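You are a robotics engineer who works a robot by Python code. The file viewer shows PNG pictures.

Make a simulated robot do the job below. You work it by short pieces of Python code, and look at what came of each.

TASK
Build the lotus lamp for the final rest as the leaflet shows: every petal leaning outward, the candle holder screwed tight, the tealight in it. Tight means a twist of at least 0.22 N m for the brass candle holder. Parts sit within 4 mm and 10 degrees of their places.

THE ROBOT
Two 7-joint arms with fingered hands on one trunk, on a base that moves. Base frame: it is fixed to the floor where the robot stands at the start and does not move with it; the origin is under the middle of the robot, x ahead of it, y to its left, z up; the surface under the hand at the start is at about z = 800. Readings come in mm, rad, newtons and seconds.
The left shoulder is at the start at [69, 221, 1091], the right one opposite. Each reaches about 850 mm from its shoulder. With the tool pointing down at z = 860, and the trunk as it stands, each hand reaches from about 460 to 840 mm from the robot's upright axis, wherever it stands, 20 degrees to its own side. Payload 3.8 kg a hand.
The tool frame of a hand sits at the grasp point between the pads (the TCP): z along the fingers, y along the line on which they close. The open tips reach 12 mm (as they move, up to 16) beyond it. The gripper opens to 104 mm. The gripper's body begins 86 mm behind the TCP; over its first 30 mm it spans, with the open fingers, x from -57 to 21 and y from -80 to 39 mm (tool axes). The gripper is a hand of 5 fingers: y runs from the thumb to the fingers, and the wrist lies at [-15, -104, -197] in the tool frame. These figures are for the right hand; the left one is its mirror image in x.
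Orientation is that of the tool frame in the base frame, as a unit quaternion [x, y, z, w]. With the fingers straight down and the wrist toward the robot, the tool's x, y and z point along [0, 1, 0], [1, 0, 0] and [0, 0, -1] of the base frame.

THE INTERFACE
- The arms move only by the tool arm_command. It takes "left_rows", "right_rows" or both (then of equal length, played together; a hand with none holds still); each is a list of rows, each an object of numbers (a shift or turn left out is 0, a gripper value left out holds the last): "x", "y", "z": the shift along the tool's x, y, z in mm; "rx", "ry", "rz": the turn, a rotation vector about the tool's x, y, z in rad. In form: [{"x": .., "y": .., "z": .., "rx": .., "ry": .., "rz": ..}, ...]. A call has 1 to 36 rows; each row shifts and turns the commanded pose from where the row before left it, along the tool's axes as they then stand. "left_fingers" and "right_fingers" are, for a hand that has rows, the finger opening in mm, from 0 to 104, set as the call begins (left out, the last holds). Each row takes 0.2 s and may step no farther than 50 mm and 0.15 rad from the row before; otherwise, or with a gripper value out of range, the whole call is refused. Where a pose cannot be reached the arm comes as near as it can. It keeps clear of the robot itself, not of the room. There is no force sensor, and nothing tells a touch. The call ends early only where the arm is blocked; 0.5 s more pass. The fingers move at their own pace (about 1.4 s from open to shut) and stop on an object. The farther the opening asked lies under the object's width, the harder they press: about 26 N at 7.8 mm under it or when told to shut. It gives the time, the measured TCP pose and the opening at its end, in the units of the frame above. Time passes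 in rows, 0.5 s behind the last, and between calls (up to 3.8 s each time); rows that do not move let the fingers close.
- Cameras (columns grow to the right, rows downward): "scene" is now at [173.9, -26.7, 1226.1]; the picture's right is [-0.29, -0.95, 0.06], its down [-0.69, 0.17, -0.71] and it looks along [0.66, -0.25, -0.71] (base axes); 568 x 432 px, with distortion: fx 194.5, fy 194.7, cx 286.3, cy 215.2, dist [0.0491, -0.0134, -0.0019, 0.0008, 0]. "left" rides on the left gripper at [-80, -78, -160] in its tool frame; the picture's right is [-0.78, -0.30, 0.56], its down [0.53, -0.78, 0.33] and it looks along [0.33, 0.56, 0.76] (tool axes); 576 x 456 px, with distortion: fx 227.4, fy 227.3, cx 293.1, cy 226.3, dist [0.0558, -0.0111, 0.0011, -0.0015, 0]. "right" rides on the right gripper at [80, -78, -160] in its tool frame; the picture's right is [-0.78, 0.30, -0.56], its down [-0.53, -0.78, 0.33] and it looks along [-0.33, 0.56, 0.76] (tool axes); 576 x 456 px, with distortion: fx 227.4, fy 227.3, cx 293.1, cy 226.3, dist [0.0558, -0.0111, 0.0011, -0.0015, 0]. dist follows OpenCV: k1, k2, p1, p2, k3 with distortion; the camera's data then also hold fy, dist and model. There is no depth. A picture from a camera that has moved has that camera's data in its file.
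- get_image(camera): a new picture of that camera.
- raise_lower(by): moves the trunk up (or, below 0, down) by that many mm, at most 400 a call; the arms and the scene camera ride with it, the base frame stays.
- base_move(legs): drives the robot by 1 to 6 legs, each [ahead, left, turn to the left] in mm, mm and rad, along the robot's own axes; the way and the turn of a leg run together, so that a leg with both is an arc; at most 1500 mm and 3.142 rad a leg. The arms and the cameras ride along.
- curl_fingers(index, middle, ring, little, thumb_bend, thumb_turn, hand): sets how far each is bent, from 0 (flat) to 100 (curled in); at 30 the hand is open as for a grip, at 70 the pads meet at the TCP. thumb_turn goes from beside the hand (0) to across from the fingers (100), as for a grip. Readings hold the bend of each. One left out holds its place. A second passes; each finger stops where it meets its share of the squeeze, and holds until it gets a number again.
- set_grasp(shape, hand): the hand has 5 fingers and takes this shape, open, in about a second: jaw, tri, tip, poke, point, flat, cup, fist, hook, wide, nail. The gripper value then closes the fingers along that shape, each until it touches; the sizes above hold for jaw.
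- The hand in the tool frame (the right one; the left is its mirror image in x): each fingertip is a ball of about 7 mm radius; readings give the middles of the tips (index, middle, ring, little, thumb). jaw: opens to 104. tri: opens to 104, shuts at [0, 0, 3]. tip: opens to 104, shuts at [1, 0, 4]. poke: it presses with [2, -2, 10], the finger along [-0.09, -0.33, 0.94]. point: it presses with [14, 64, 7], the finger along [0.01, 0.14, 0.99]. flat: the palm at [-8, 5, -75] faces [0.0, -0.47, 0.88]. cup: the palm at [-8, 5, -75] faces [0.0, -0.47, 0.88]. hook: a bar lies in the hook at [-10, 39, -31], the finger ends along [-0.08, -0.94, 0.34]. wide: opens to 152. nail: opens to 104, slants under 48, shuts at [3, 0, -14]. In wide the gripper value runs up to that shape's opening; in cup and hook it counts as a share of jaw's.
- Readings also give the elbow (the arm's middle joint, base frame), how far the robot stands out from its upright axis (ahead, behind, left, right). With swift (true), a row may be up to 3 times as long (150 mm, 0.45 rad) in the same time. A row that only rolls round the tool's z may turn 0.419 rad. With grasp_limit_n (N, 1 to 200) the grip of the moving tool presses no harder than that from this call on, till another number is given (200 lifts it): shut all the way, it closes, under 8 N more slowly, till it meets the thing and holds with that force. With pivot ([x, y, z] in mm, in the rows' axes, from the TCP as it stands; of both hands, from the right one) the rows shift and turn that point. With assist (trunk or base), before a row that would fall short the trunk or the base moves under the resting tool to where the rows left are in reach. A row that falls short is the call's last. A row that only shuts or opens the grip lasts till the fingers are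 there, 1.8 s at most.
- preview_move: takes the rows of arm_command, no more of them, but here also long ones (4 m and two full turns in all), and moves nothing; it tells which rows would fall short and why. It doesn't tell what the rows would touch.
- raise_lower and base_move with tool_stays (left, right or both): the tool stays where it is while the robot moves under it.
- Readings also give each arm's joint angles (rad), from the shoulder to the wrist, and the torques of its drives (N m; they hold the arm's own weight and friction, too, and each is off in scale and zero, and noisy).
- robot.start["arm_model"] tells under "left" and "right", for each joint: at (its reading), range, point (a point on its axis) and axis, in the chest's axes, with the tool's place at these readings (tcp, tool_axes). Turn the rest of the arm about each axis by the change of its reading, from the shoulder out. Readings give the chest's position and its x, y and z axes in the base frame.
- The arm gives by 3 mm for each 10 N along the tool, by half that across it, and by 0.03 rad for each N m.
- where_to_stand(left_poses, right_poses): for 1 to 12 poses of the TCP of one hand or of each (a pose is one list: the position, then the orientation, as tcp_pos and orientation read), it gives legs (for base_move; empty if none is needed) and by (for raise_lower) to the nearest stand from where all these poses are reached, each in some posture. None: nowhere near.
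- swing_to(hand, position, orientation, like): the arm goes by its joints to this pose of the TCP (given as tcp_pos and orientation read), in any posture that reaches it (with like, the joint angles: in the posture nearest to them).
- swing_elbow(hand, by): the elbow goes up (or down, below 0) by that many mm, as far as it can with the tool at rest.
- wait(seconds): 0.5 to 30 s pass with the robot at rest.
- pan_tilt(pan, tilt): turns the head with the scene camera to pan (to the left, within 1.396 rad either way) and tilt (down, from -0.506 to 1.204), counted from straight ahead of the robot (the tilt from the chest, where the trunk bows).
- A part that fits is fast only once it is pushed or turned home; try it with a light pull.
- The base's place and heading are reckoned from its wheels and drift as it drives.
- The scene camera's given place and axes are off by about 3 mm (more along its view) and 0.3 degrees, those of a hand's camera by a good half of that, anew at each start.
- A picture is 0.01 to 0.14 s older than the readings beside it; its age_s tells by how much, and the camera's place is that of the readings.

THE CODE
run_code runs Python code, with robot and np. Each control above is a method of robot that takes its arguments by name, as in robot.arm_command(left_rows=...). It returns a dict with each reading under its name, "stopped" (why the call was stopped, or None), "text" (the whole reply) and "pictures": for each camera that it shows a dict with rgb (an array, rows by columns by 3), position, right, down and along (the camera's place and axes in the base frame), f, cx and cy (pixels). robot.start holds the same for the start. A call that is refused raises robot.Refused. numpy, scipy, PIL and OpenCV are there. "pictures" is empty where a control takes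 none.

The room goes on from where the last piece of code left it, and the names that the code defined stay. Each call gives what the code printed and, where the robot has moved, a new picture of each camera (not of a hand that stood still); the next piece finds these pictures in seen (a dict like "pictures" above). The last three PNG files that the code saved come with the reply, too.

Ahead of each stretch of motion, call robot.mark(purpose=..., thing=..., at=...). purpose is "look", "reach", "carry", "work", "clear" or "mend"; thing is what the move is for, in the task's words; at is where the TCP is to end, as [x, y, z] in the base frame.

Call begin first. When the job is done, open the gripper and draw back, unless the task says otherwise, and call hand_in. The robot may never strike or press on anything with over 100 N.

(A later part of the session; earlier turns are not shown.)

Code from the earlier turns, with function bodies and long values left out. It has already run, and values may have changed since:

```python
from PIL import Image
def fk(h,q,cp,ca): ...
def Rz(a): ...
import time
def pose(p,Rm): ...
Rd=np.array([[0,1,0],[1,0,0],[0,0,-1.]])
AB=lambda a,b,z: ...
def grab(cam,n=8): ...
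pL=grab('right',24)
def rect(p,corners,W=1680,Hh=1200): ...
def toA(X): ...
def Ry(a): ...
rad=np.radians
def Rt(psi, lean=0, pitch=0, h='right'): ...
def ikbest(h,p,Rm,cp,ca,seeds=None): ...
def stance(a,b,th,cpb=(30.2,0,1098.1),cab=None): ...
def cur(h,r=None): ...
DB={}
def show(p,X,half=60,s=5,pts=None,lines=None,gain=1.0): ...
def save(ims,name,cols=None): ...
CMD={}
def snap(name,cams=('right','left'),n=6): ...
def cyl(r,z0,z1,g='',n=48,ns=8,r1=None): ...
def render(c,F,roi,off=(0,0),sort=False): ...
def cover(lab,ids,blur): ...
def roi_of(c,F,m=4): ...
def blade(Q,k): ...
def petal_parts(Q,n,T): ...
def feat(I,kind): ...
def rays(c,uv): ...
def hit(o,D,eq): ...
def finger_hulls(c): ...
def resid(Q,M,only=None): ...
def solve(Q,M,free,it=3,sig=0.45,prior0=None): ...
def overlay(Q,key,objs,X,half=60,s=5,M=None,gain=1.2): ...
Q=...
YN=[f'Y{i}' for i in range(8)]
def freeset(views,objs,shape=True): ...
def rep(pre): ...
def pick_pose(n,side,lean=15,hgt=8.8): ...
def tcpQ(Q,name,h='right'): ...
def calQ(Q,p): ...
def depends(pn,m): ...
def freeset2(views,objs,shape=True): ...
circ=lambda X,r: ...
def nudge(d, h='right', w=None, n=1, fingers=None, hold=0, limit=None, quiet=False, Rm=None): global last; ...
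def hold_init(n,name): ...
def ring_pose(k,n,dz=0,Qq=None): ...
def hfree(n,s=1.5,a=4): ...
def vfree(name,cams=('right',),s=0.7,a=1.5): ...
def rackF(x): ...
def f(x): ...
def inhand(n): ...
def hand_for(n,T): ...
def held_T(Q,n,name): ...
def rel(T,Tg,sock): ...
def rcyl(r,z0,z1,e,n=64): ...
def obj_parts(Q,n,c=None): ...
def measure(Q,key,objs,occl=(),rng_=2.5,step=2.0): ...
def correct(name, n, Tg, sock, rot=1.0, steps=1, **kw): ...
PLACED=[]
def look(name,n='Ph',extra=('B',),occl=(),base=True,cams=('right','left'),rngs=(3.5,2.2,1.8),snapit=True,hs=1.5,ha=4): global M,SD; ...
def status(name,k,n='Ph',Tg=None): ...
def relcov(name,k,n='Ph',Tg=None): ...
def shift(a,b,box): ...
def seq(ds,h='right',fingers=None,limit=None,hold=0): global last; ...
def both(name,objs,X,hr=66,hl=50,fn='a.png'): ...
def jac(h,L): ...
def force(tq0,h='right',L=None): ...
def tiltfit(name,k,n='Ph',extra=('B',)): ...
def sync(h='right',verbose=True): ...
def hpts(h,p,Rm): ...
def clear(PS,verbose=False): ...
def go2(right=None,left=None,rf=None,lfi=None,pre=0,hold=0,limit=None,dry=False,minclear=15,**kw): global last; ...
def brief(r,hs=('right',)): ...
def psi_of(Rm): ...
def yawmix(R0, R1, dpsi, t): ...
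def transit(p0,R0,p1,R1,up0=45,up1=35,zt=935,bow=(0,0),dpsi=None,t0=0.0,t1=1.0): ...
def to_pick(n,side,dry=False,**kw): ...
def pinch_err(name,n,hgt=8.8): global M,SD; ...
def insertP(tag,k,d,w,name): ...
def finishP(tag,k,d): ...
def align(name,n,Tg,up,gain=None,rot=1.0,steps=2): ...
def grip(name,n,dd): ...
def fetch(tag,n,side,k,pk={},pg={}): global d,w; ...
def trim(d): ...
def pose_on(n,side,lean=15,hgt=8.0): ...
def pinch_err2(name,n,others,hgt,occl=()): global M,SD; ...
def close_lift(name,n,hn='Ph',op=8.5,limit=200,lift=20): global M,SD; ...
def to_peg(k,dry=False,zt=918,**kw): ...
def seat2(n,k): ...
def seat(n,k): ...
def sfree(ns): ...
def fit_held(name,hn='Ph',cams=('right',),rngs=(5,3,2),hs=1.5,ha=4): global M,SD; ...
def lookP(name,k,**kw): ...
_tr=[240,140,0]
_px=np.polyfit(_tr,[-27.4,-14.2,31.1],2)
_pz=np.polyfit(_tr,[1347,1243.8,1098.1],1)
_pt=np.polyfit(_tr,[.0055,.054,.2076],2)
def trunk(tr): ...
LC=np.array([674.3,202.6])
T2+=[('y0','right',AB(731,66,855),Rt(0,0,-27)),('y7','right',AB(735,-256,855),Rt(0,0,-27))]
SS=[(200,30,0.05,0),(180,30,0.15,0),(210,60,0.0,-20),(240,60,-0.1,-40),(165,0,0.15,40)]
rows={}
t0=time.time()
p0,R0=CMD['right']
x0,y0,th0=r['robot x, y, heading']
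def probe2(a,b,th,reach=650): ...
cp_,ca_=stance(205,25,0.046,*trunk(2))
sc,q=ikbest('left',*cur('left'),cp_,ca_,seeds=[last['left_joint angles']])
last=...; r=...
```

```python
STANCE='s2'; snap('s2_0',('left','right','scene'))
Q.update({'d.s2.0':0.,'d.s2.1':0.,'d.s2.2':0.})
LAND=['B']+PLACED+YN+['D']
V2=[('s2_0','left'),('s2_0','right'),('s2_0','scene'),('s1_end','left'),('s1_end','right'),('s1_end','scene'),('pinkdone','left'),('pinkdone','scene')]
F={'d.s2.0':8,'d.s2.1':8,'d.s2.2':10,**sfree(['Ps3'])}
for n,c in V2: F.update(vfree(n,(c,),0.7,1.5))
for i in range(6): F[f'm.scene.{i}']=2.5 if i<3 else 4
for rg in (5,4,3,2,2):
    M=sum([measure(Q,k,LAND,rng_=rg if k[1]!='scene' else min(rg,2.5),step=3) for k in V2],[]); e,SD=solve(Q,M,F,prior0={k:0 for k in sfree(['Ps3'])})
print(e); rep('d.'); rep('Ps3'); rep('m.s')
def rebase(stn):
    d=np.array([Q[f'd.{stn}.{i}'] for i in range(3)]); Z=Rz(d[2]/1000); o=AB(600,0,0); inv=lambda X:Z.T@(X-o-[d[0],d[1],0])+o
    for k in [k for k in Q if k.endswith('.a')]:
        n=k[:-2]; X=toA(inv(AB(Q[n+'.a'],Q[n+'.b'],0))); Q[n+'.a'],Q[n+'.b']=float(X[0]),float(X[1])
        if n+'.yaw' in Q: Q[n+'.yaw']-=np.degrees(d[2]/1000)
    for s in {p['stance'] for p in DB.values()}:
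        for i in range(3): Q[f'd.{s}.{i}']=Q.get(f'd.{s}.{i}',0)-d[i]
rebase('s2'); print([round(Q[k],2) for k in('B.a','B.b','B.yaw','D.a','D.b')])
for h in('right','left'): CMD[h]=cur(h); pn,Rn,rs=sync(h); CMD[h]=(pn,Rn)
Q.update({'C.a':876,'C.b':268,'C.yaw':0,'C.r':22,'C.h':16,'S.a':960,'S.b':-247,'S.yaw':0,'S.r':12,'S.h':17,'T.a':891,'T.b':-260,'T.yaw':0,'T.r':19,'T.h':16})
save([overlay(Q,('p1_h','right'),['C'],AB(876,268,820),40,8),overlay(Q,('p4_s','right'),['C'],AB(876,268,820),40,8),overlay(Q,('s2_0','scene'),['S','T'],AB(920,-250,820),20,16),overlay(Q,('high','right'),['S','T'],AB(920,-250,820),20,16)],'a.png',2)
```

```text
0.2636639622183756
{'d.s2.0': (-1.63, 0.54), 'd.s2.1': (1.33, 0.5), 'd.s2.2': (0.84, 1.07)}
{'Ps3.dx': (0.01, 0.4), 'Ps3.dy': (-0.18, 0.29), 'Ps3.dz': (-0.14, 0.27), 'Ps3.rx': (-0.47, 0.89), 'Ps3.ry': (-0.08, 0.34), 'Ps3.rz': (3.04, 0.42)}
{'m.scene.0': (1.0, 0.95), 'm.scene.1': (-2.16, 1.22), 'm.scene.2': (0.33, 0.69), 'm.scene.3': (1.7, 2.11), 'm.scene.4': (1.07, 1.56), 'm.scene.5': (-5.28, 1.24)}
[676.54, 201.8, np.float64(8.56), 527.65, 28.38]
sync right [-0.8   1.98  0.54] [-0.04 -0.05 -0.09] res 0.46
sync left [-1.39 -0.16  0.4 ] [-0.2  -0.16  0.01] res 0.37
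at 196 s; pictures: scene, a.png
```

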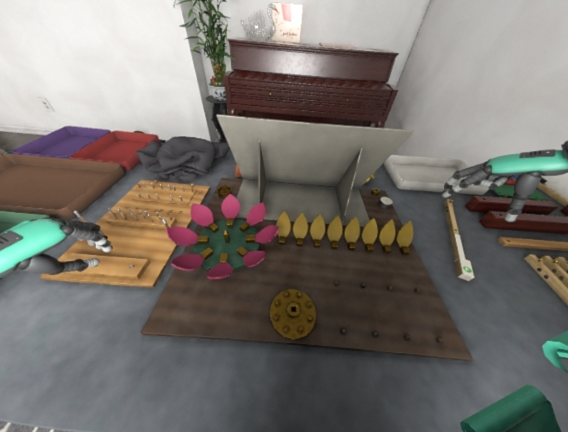

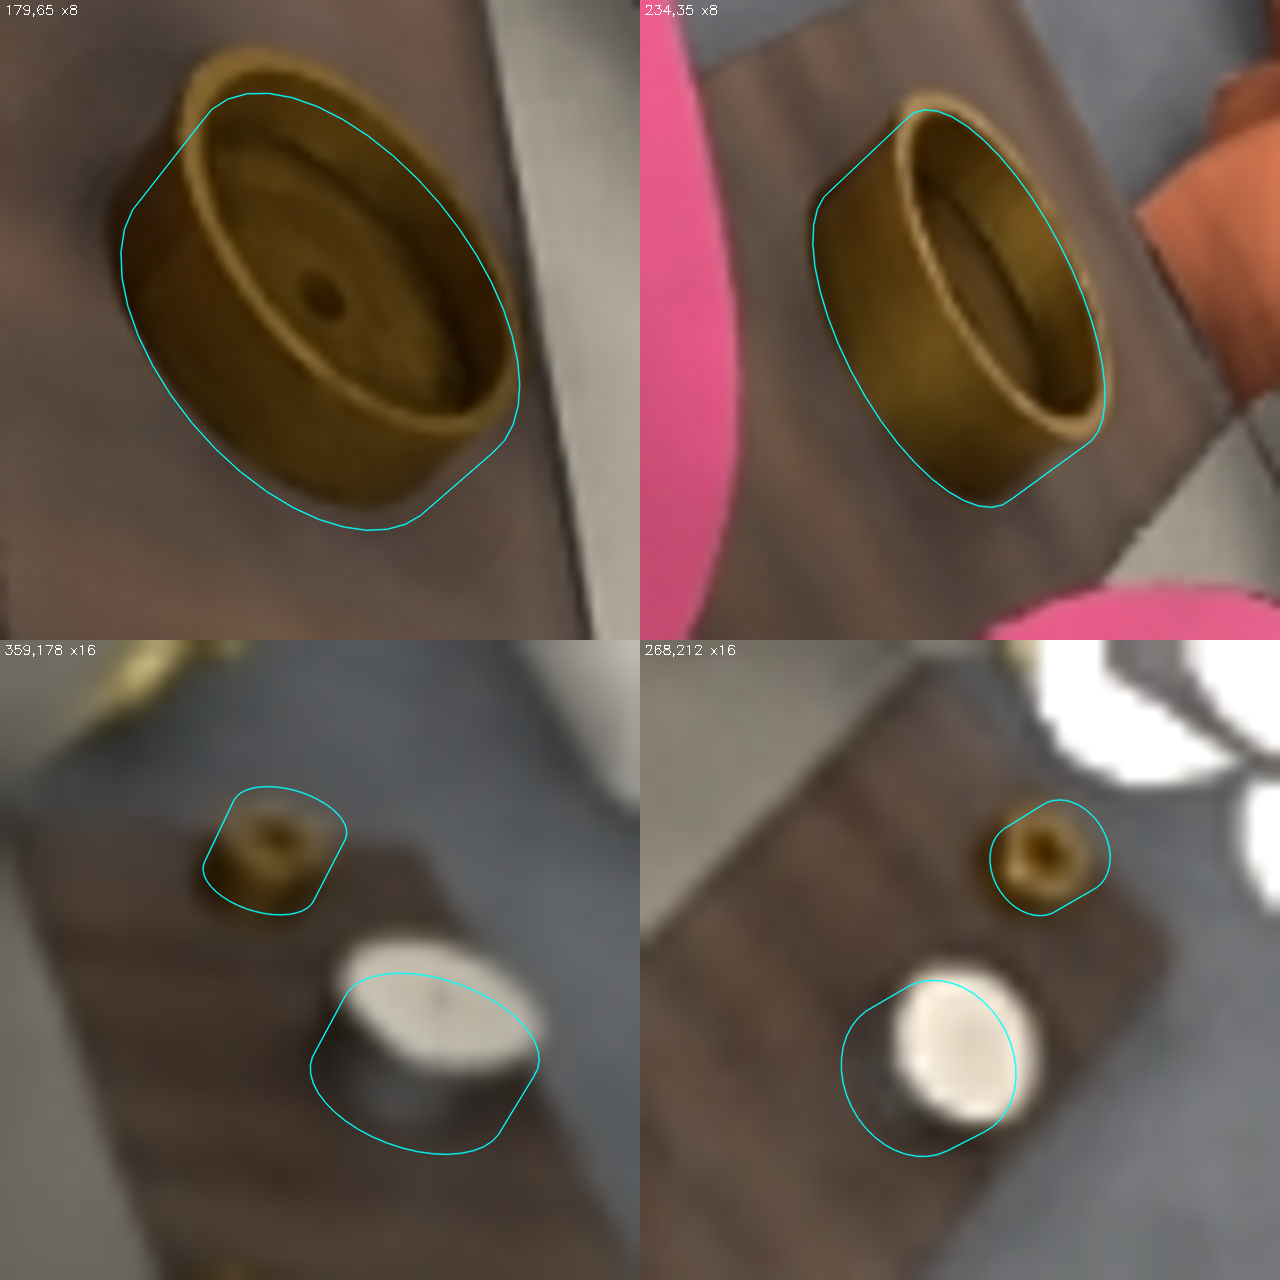

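```python
import inspect, time
snap('sp0',('right','left','scene'))
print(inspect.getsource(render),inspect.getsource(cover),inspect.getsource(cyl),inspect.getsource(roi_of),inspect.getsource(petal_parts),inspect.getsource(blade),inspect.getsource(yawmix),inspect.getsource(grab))
for c in ('right','left','scene'):
    Image.fromarray(np.clip(DB['sp0',c]['avg'],0,255).astype(np.uint8)).resize((1152,912) if c!='scene' else (1136,864),Image.BICUBIC).save(f'{c}.png')
```

```text
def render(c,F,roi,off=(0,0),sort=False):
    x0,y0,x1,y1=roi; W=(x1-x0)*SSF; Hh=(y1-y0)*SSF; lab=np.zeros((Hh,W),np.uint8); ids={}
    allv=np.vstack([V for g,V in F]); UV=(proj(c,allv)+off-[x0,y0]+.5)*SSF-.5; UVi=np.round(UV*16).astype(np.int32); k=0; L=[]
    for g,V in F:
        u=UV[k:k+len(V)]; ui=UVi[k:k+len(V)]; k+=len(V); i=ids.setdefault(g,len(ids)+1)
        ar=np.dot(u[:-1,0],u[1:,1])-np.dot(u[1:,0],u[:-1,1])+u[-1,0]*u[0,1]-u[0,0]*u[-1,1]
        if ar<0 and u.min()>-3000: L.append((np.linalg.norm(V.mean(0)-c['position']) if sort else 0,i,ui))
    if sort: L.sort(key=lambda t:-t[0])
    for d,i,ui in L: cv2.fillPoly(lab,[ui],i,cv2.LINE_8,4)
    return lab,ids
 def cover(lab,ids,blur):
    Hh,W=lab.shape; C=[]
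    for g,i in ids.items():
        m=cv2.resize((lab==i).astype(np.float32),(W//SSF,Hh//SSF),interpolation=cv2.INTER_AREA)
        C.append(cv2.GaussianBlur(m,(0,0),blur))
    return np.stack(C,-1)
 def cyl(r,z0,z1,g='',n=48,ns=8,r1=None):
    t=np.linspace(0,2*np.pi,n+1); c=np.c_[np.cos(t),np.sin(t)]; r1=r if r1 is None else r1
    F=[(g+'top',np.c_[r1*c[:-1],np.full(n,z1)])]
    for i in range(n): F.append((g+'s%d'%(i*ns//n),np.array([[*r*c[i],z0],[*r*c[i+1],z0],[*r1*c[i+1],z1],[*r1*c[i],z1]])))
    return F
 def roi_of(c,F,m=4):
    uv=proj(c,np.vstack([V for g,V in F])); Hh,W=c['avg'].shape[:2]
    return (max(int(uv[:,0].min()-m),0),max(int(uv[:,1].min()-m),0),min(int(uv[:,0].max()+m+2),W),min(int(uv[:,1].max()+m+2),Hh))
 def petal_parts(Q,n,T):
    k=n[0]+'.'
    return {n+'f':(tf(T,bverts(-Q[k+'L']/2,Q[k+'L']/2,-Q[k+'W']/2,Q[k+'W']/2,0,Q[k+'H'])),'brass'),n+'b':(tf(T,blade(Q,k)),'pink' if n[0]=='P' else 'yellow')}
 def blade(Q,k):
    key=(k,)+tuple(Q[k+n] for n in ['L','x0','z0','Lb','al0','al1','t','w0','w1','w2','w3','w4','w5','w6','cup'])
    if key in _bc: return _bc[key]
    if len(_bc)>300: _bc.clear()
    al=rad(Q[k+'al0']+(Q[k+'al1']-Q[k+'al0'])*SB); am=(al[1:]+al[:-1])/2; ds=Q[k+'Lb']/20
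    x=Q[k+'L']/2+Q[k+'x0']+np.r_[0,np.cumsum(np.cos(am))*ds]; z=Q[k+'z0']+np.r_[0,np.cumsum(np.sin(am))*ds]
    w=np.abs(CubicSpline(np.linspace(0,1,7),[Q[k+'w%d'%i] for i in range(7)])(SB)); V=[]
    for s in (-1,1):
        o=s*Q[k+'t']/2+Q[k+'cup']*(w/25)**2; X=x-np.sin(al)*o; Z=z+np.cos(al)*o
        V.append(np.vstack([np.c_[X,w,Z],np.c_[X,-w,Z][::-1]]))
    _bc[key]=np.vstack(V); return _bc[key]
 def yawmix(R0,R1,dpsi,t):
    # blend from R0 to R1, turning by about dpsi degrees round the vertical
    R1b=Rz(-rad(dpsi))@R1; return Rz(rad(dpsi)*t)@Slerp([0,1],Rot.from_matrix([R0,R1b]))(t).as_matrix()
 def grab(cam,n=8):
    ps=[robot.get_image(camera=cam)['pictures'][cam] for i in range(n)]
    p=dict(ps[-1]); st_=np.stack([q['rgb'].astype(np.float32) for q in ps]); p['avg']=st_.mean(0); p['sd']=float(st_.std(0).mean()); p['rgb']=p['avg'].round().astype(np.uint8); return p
at 196 s; pictures: right.png, left.png, scene.png
```

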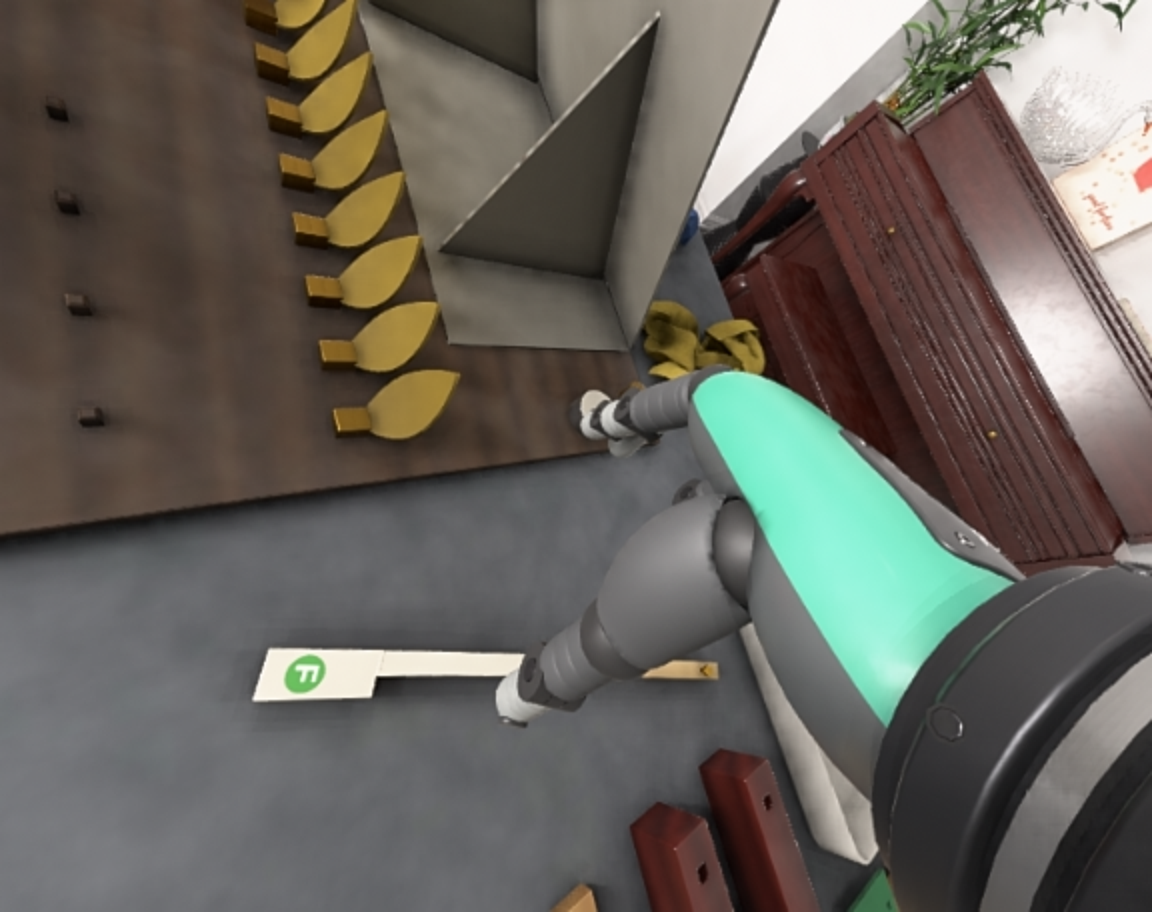

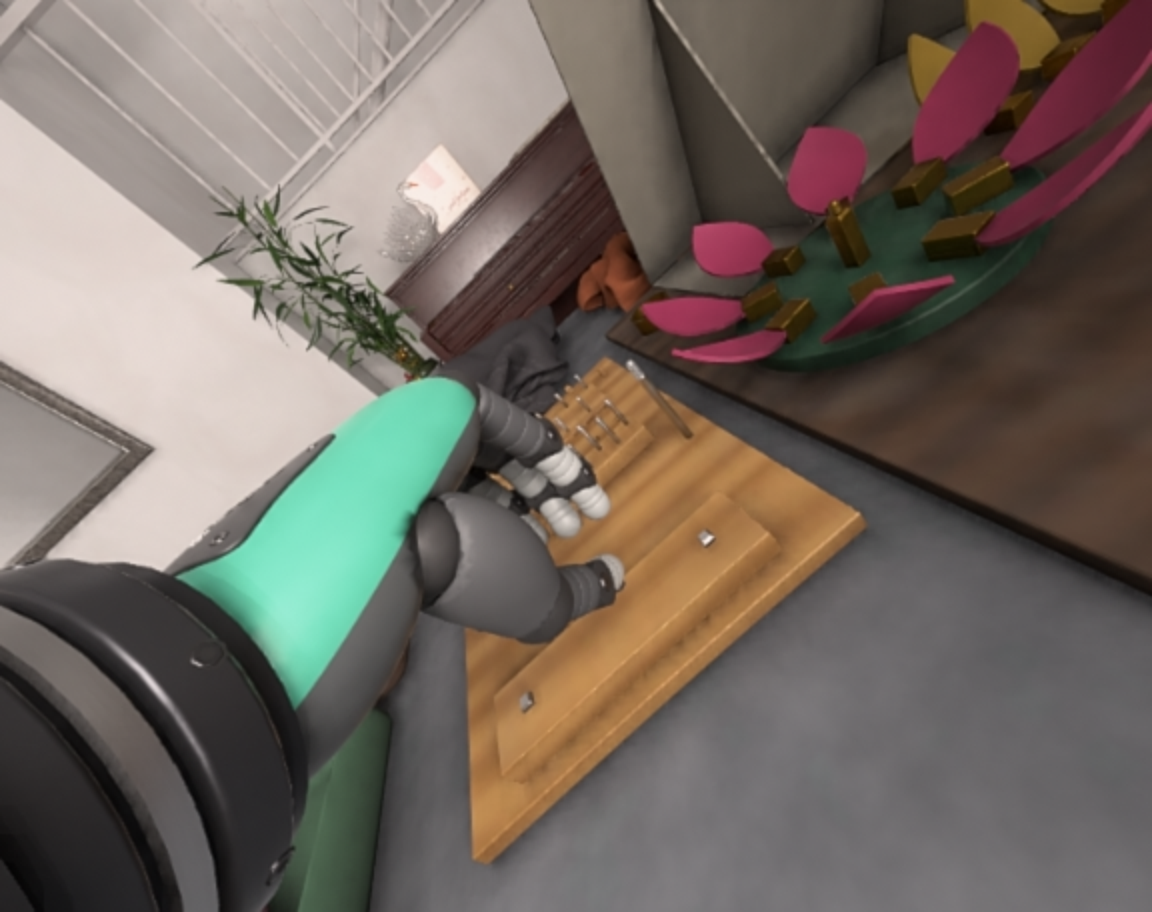

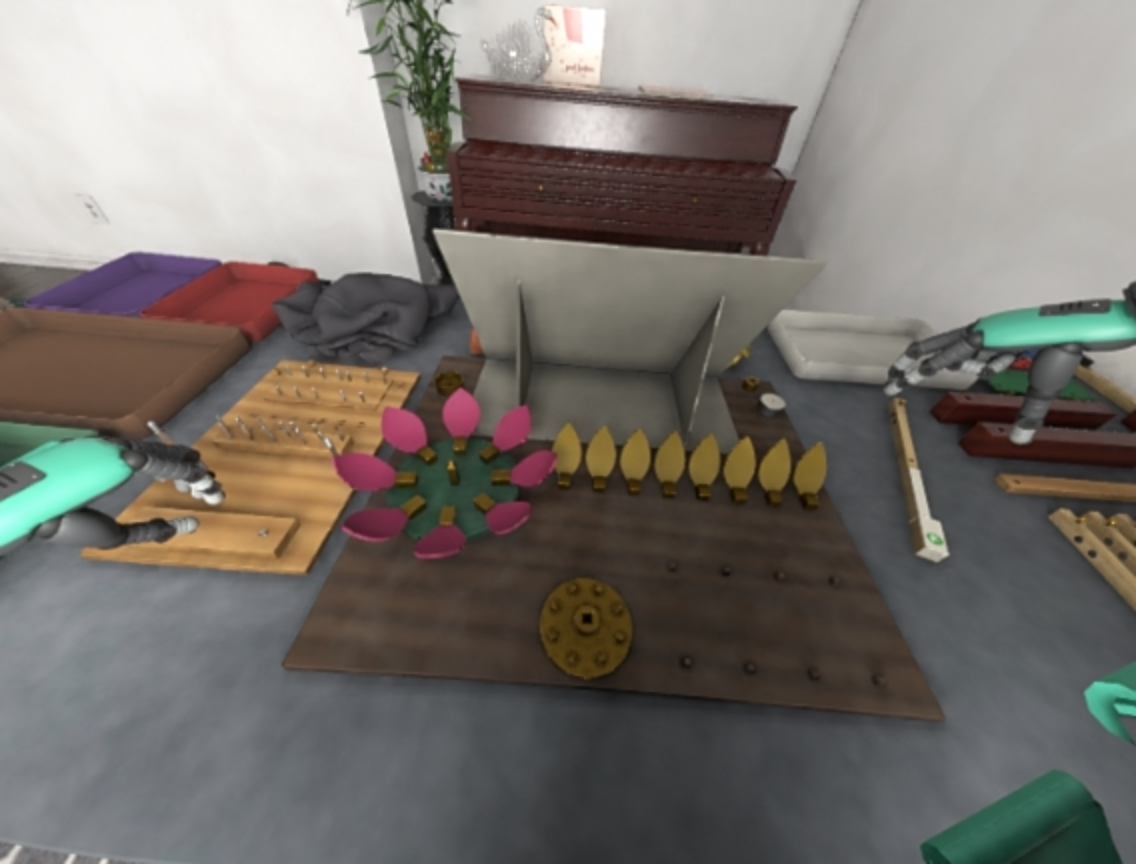

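```python
import os
print(os.listdir('.'))
for k in [('s1_high','left'),('s1_low','left')]:
    Image.fromarray(np.clip(DB[k]['avg']*1.2,0,255).astype(np.uint8)).resize((1440,1140),Image.BICUBIC).save(k[0]+'.png')
c=calQ(Q,DB['sp0','scene']); 
ims=[show(c,AB(925,-252,820),22,14,gain=1.5),show(calQ(Q,DB['sp0','right']),AB(925,-252,820),22,14,gain=1.5)]
save(ims,'z.png')
```

```text
['now.json', '.link', '.new', 'a.png', '.mark', 'c.png', 'scene.png', '.shown', 'printed.txt', 'left.png', 'pics', 'b.png', 'right.png']
at 196 s; pictures: s1_high.png, s1_low.png, z.png
```

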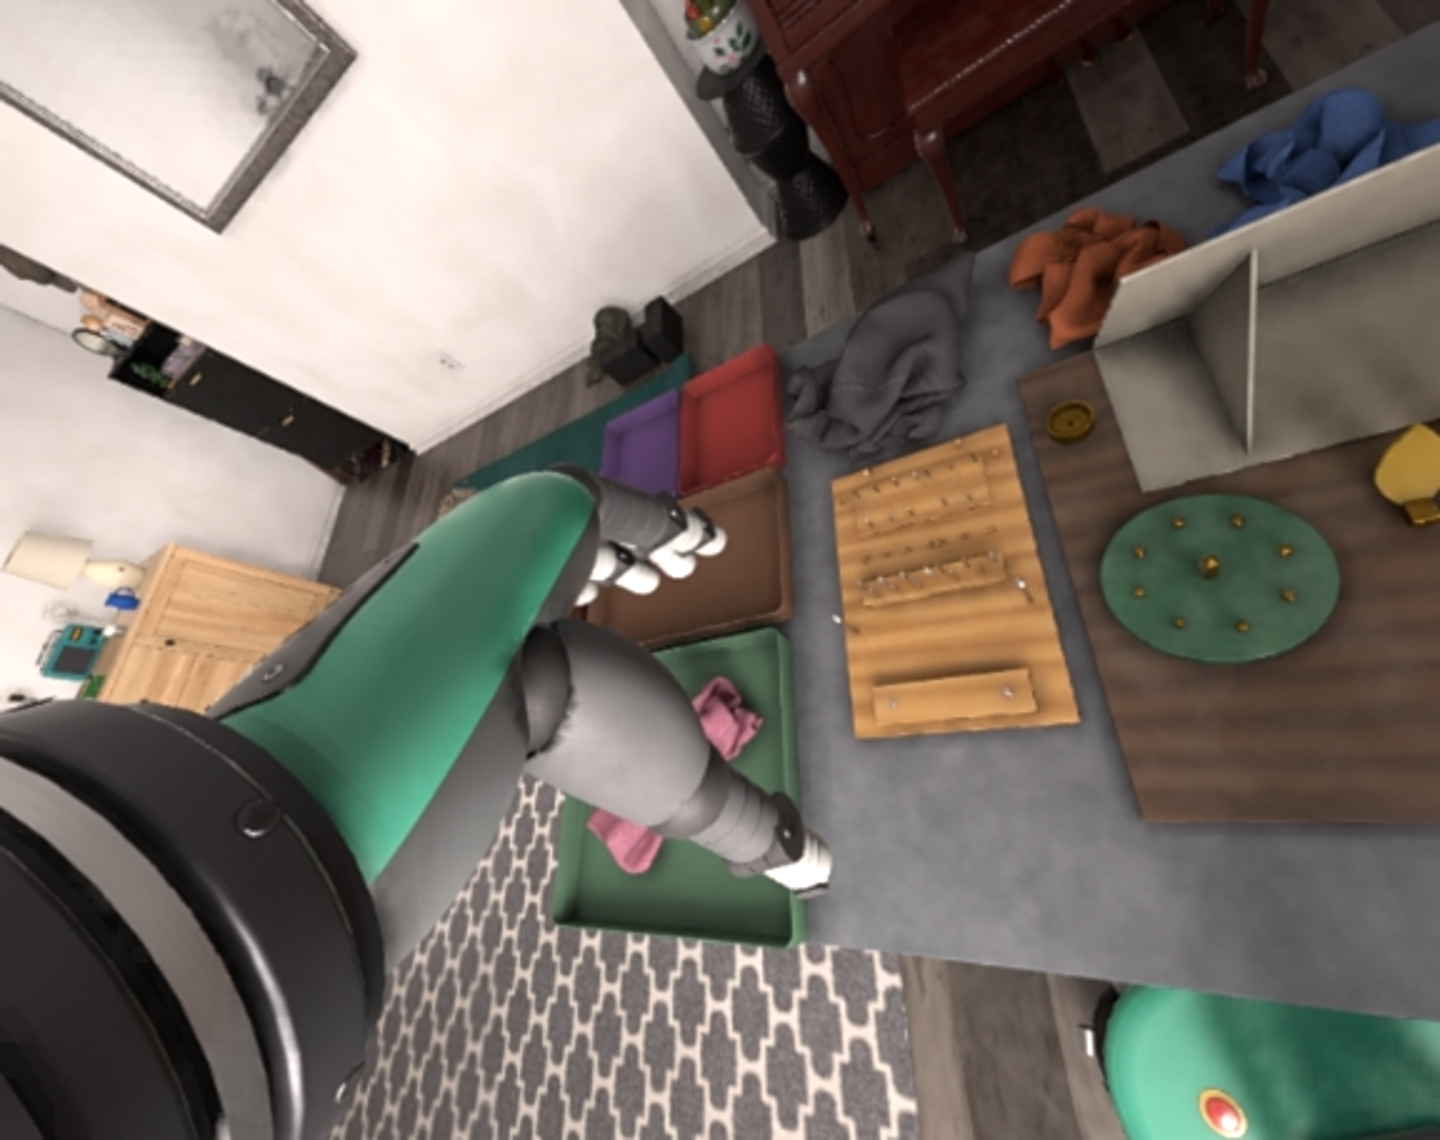

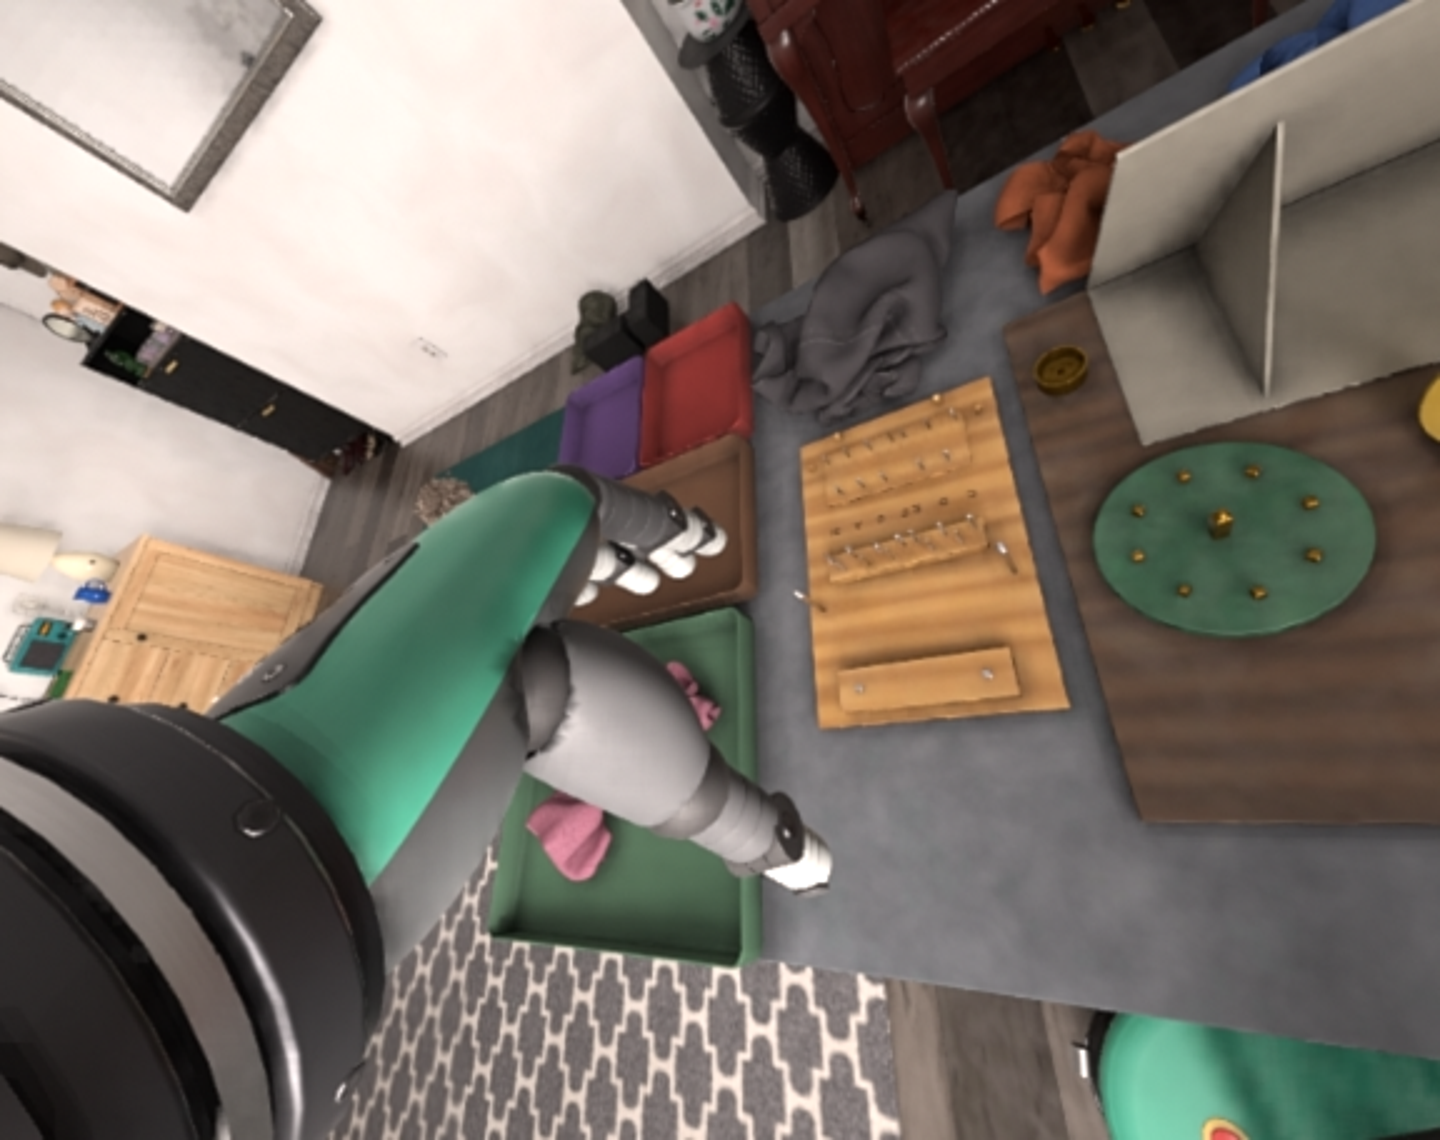

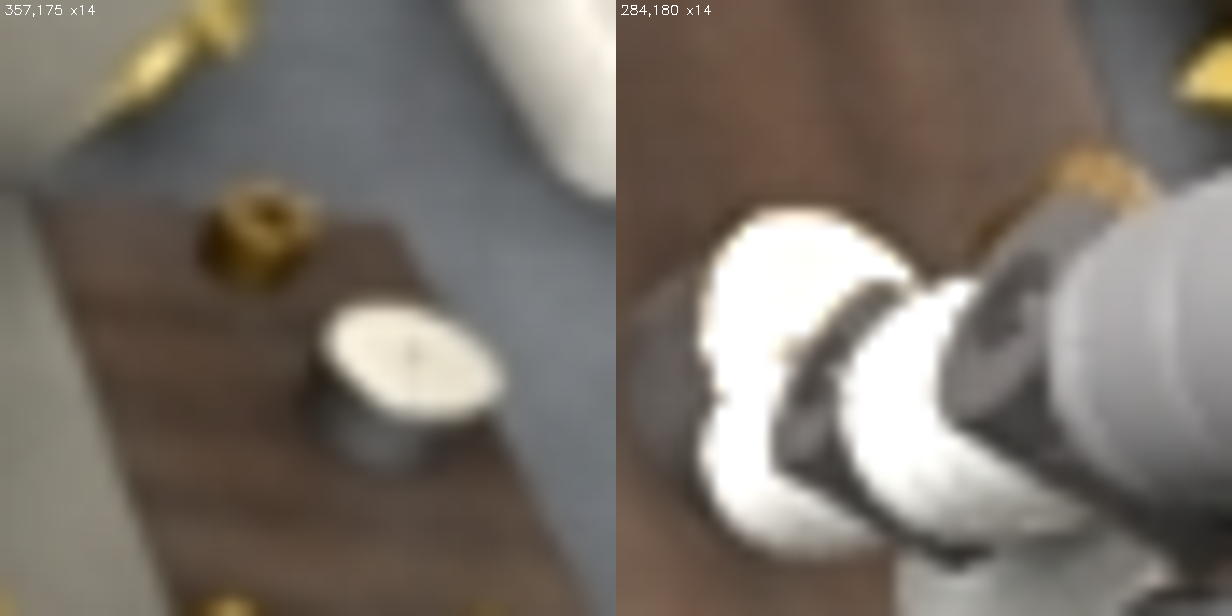

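```python
print([k for k in DB if k[0] in('start','high')])
for k in [('high','left'),('high','right')]:
    Image.fromarray(np.clip(DB[k].get('avg',DB[k]['rgb'])*1.0,0,255).astype(np.uint8)).resize((1440,1140),Image.BICUBIC).save(k[1]+'.png')
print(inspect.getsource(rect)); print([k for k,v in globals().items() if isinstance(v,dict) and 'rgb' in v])
```

```text
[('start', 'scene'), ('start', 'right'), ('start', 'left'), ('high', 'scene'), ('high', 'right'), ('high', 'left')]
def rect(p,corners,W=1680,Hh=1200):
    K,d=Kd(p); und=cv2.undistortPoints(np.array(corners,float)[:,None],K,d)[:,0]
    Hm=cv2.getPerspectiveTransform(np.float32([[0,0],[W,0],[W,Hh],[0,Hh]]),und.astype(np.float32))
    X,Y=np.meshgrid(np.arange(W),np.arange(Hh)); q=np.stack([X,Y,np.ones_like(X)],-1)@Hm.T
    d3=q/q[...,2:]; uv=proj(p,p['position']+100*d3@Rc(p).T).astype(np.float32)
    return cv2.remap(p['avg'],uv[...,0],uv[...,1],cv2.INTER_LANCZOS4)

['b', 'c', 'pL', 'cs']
at 196 s; pictures: left.png, right.png
```

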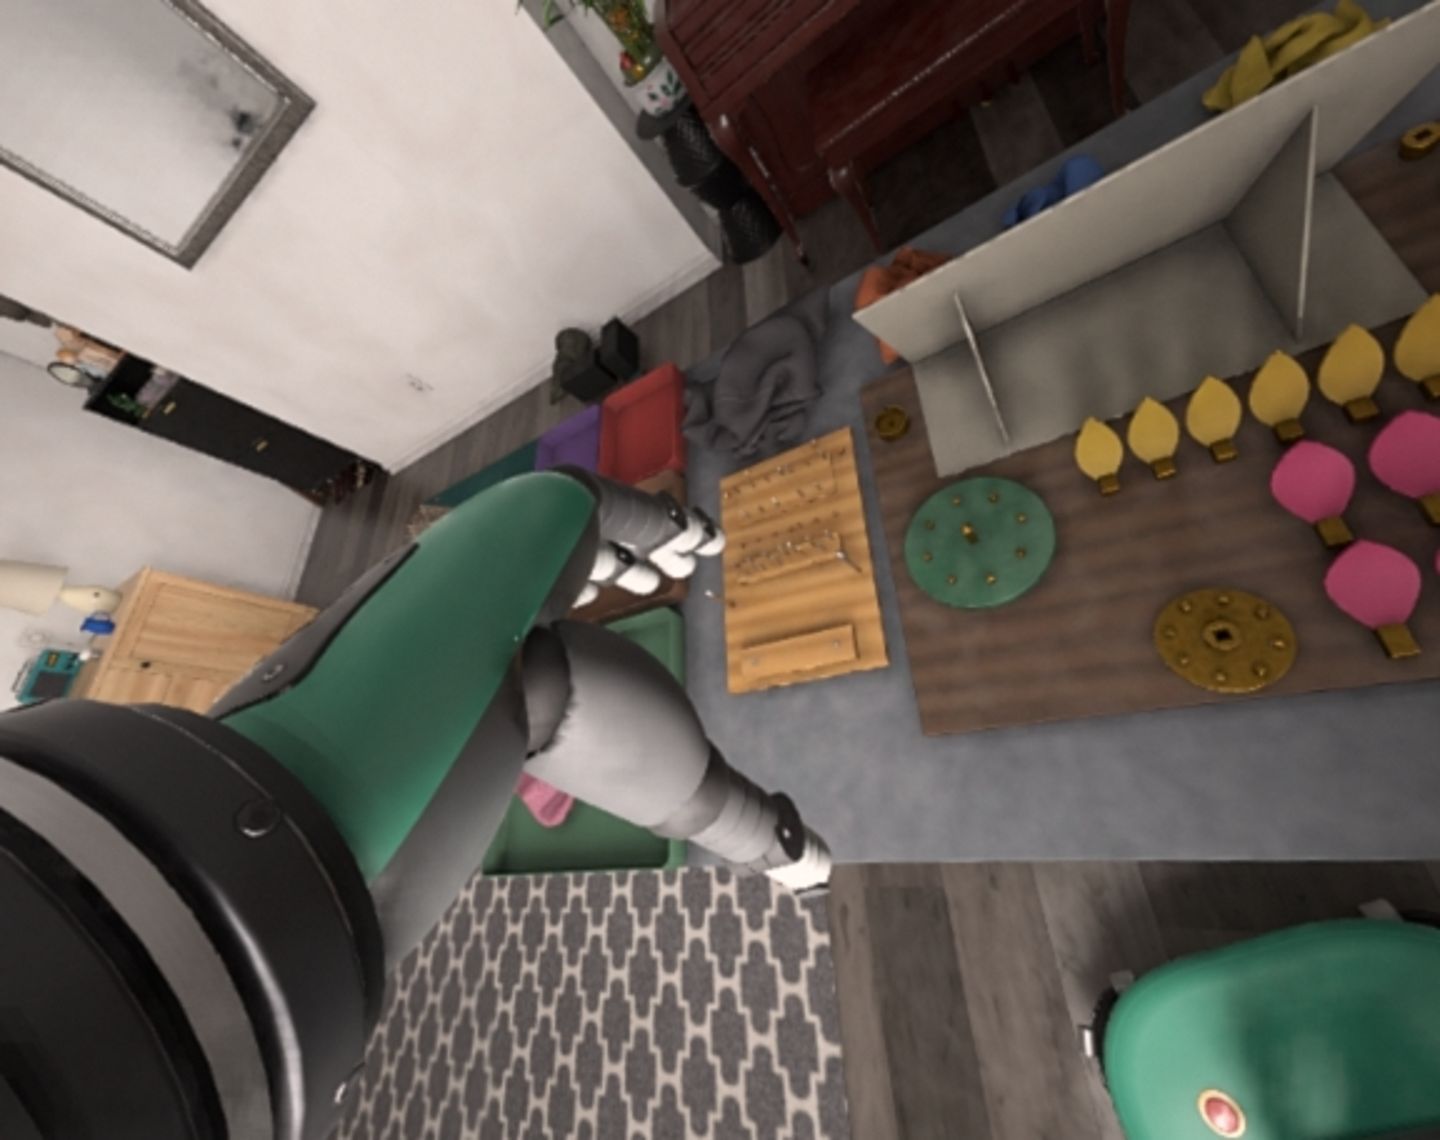

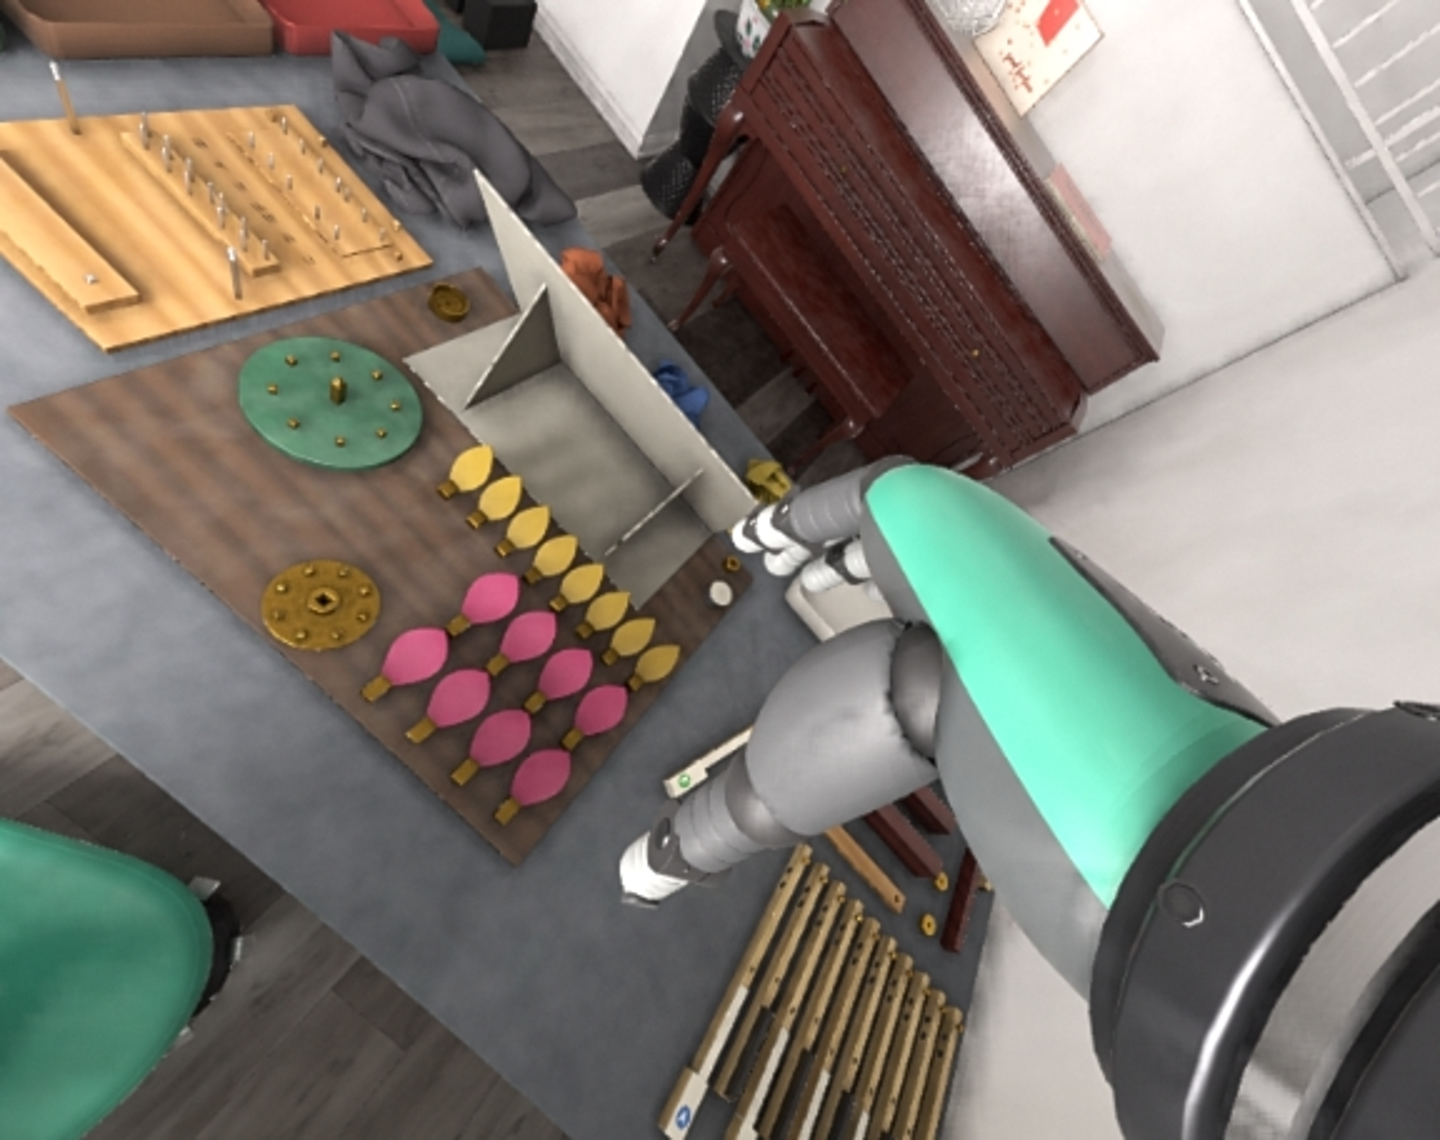

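```python
Image.fromarray(np.clip(pL['avg'],0,255).astype(np.uint8)).resize((1728,1368),Image.LANCZOS).save('a.png')
```

```text
at 196 s; pictures: a.png
```

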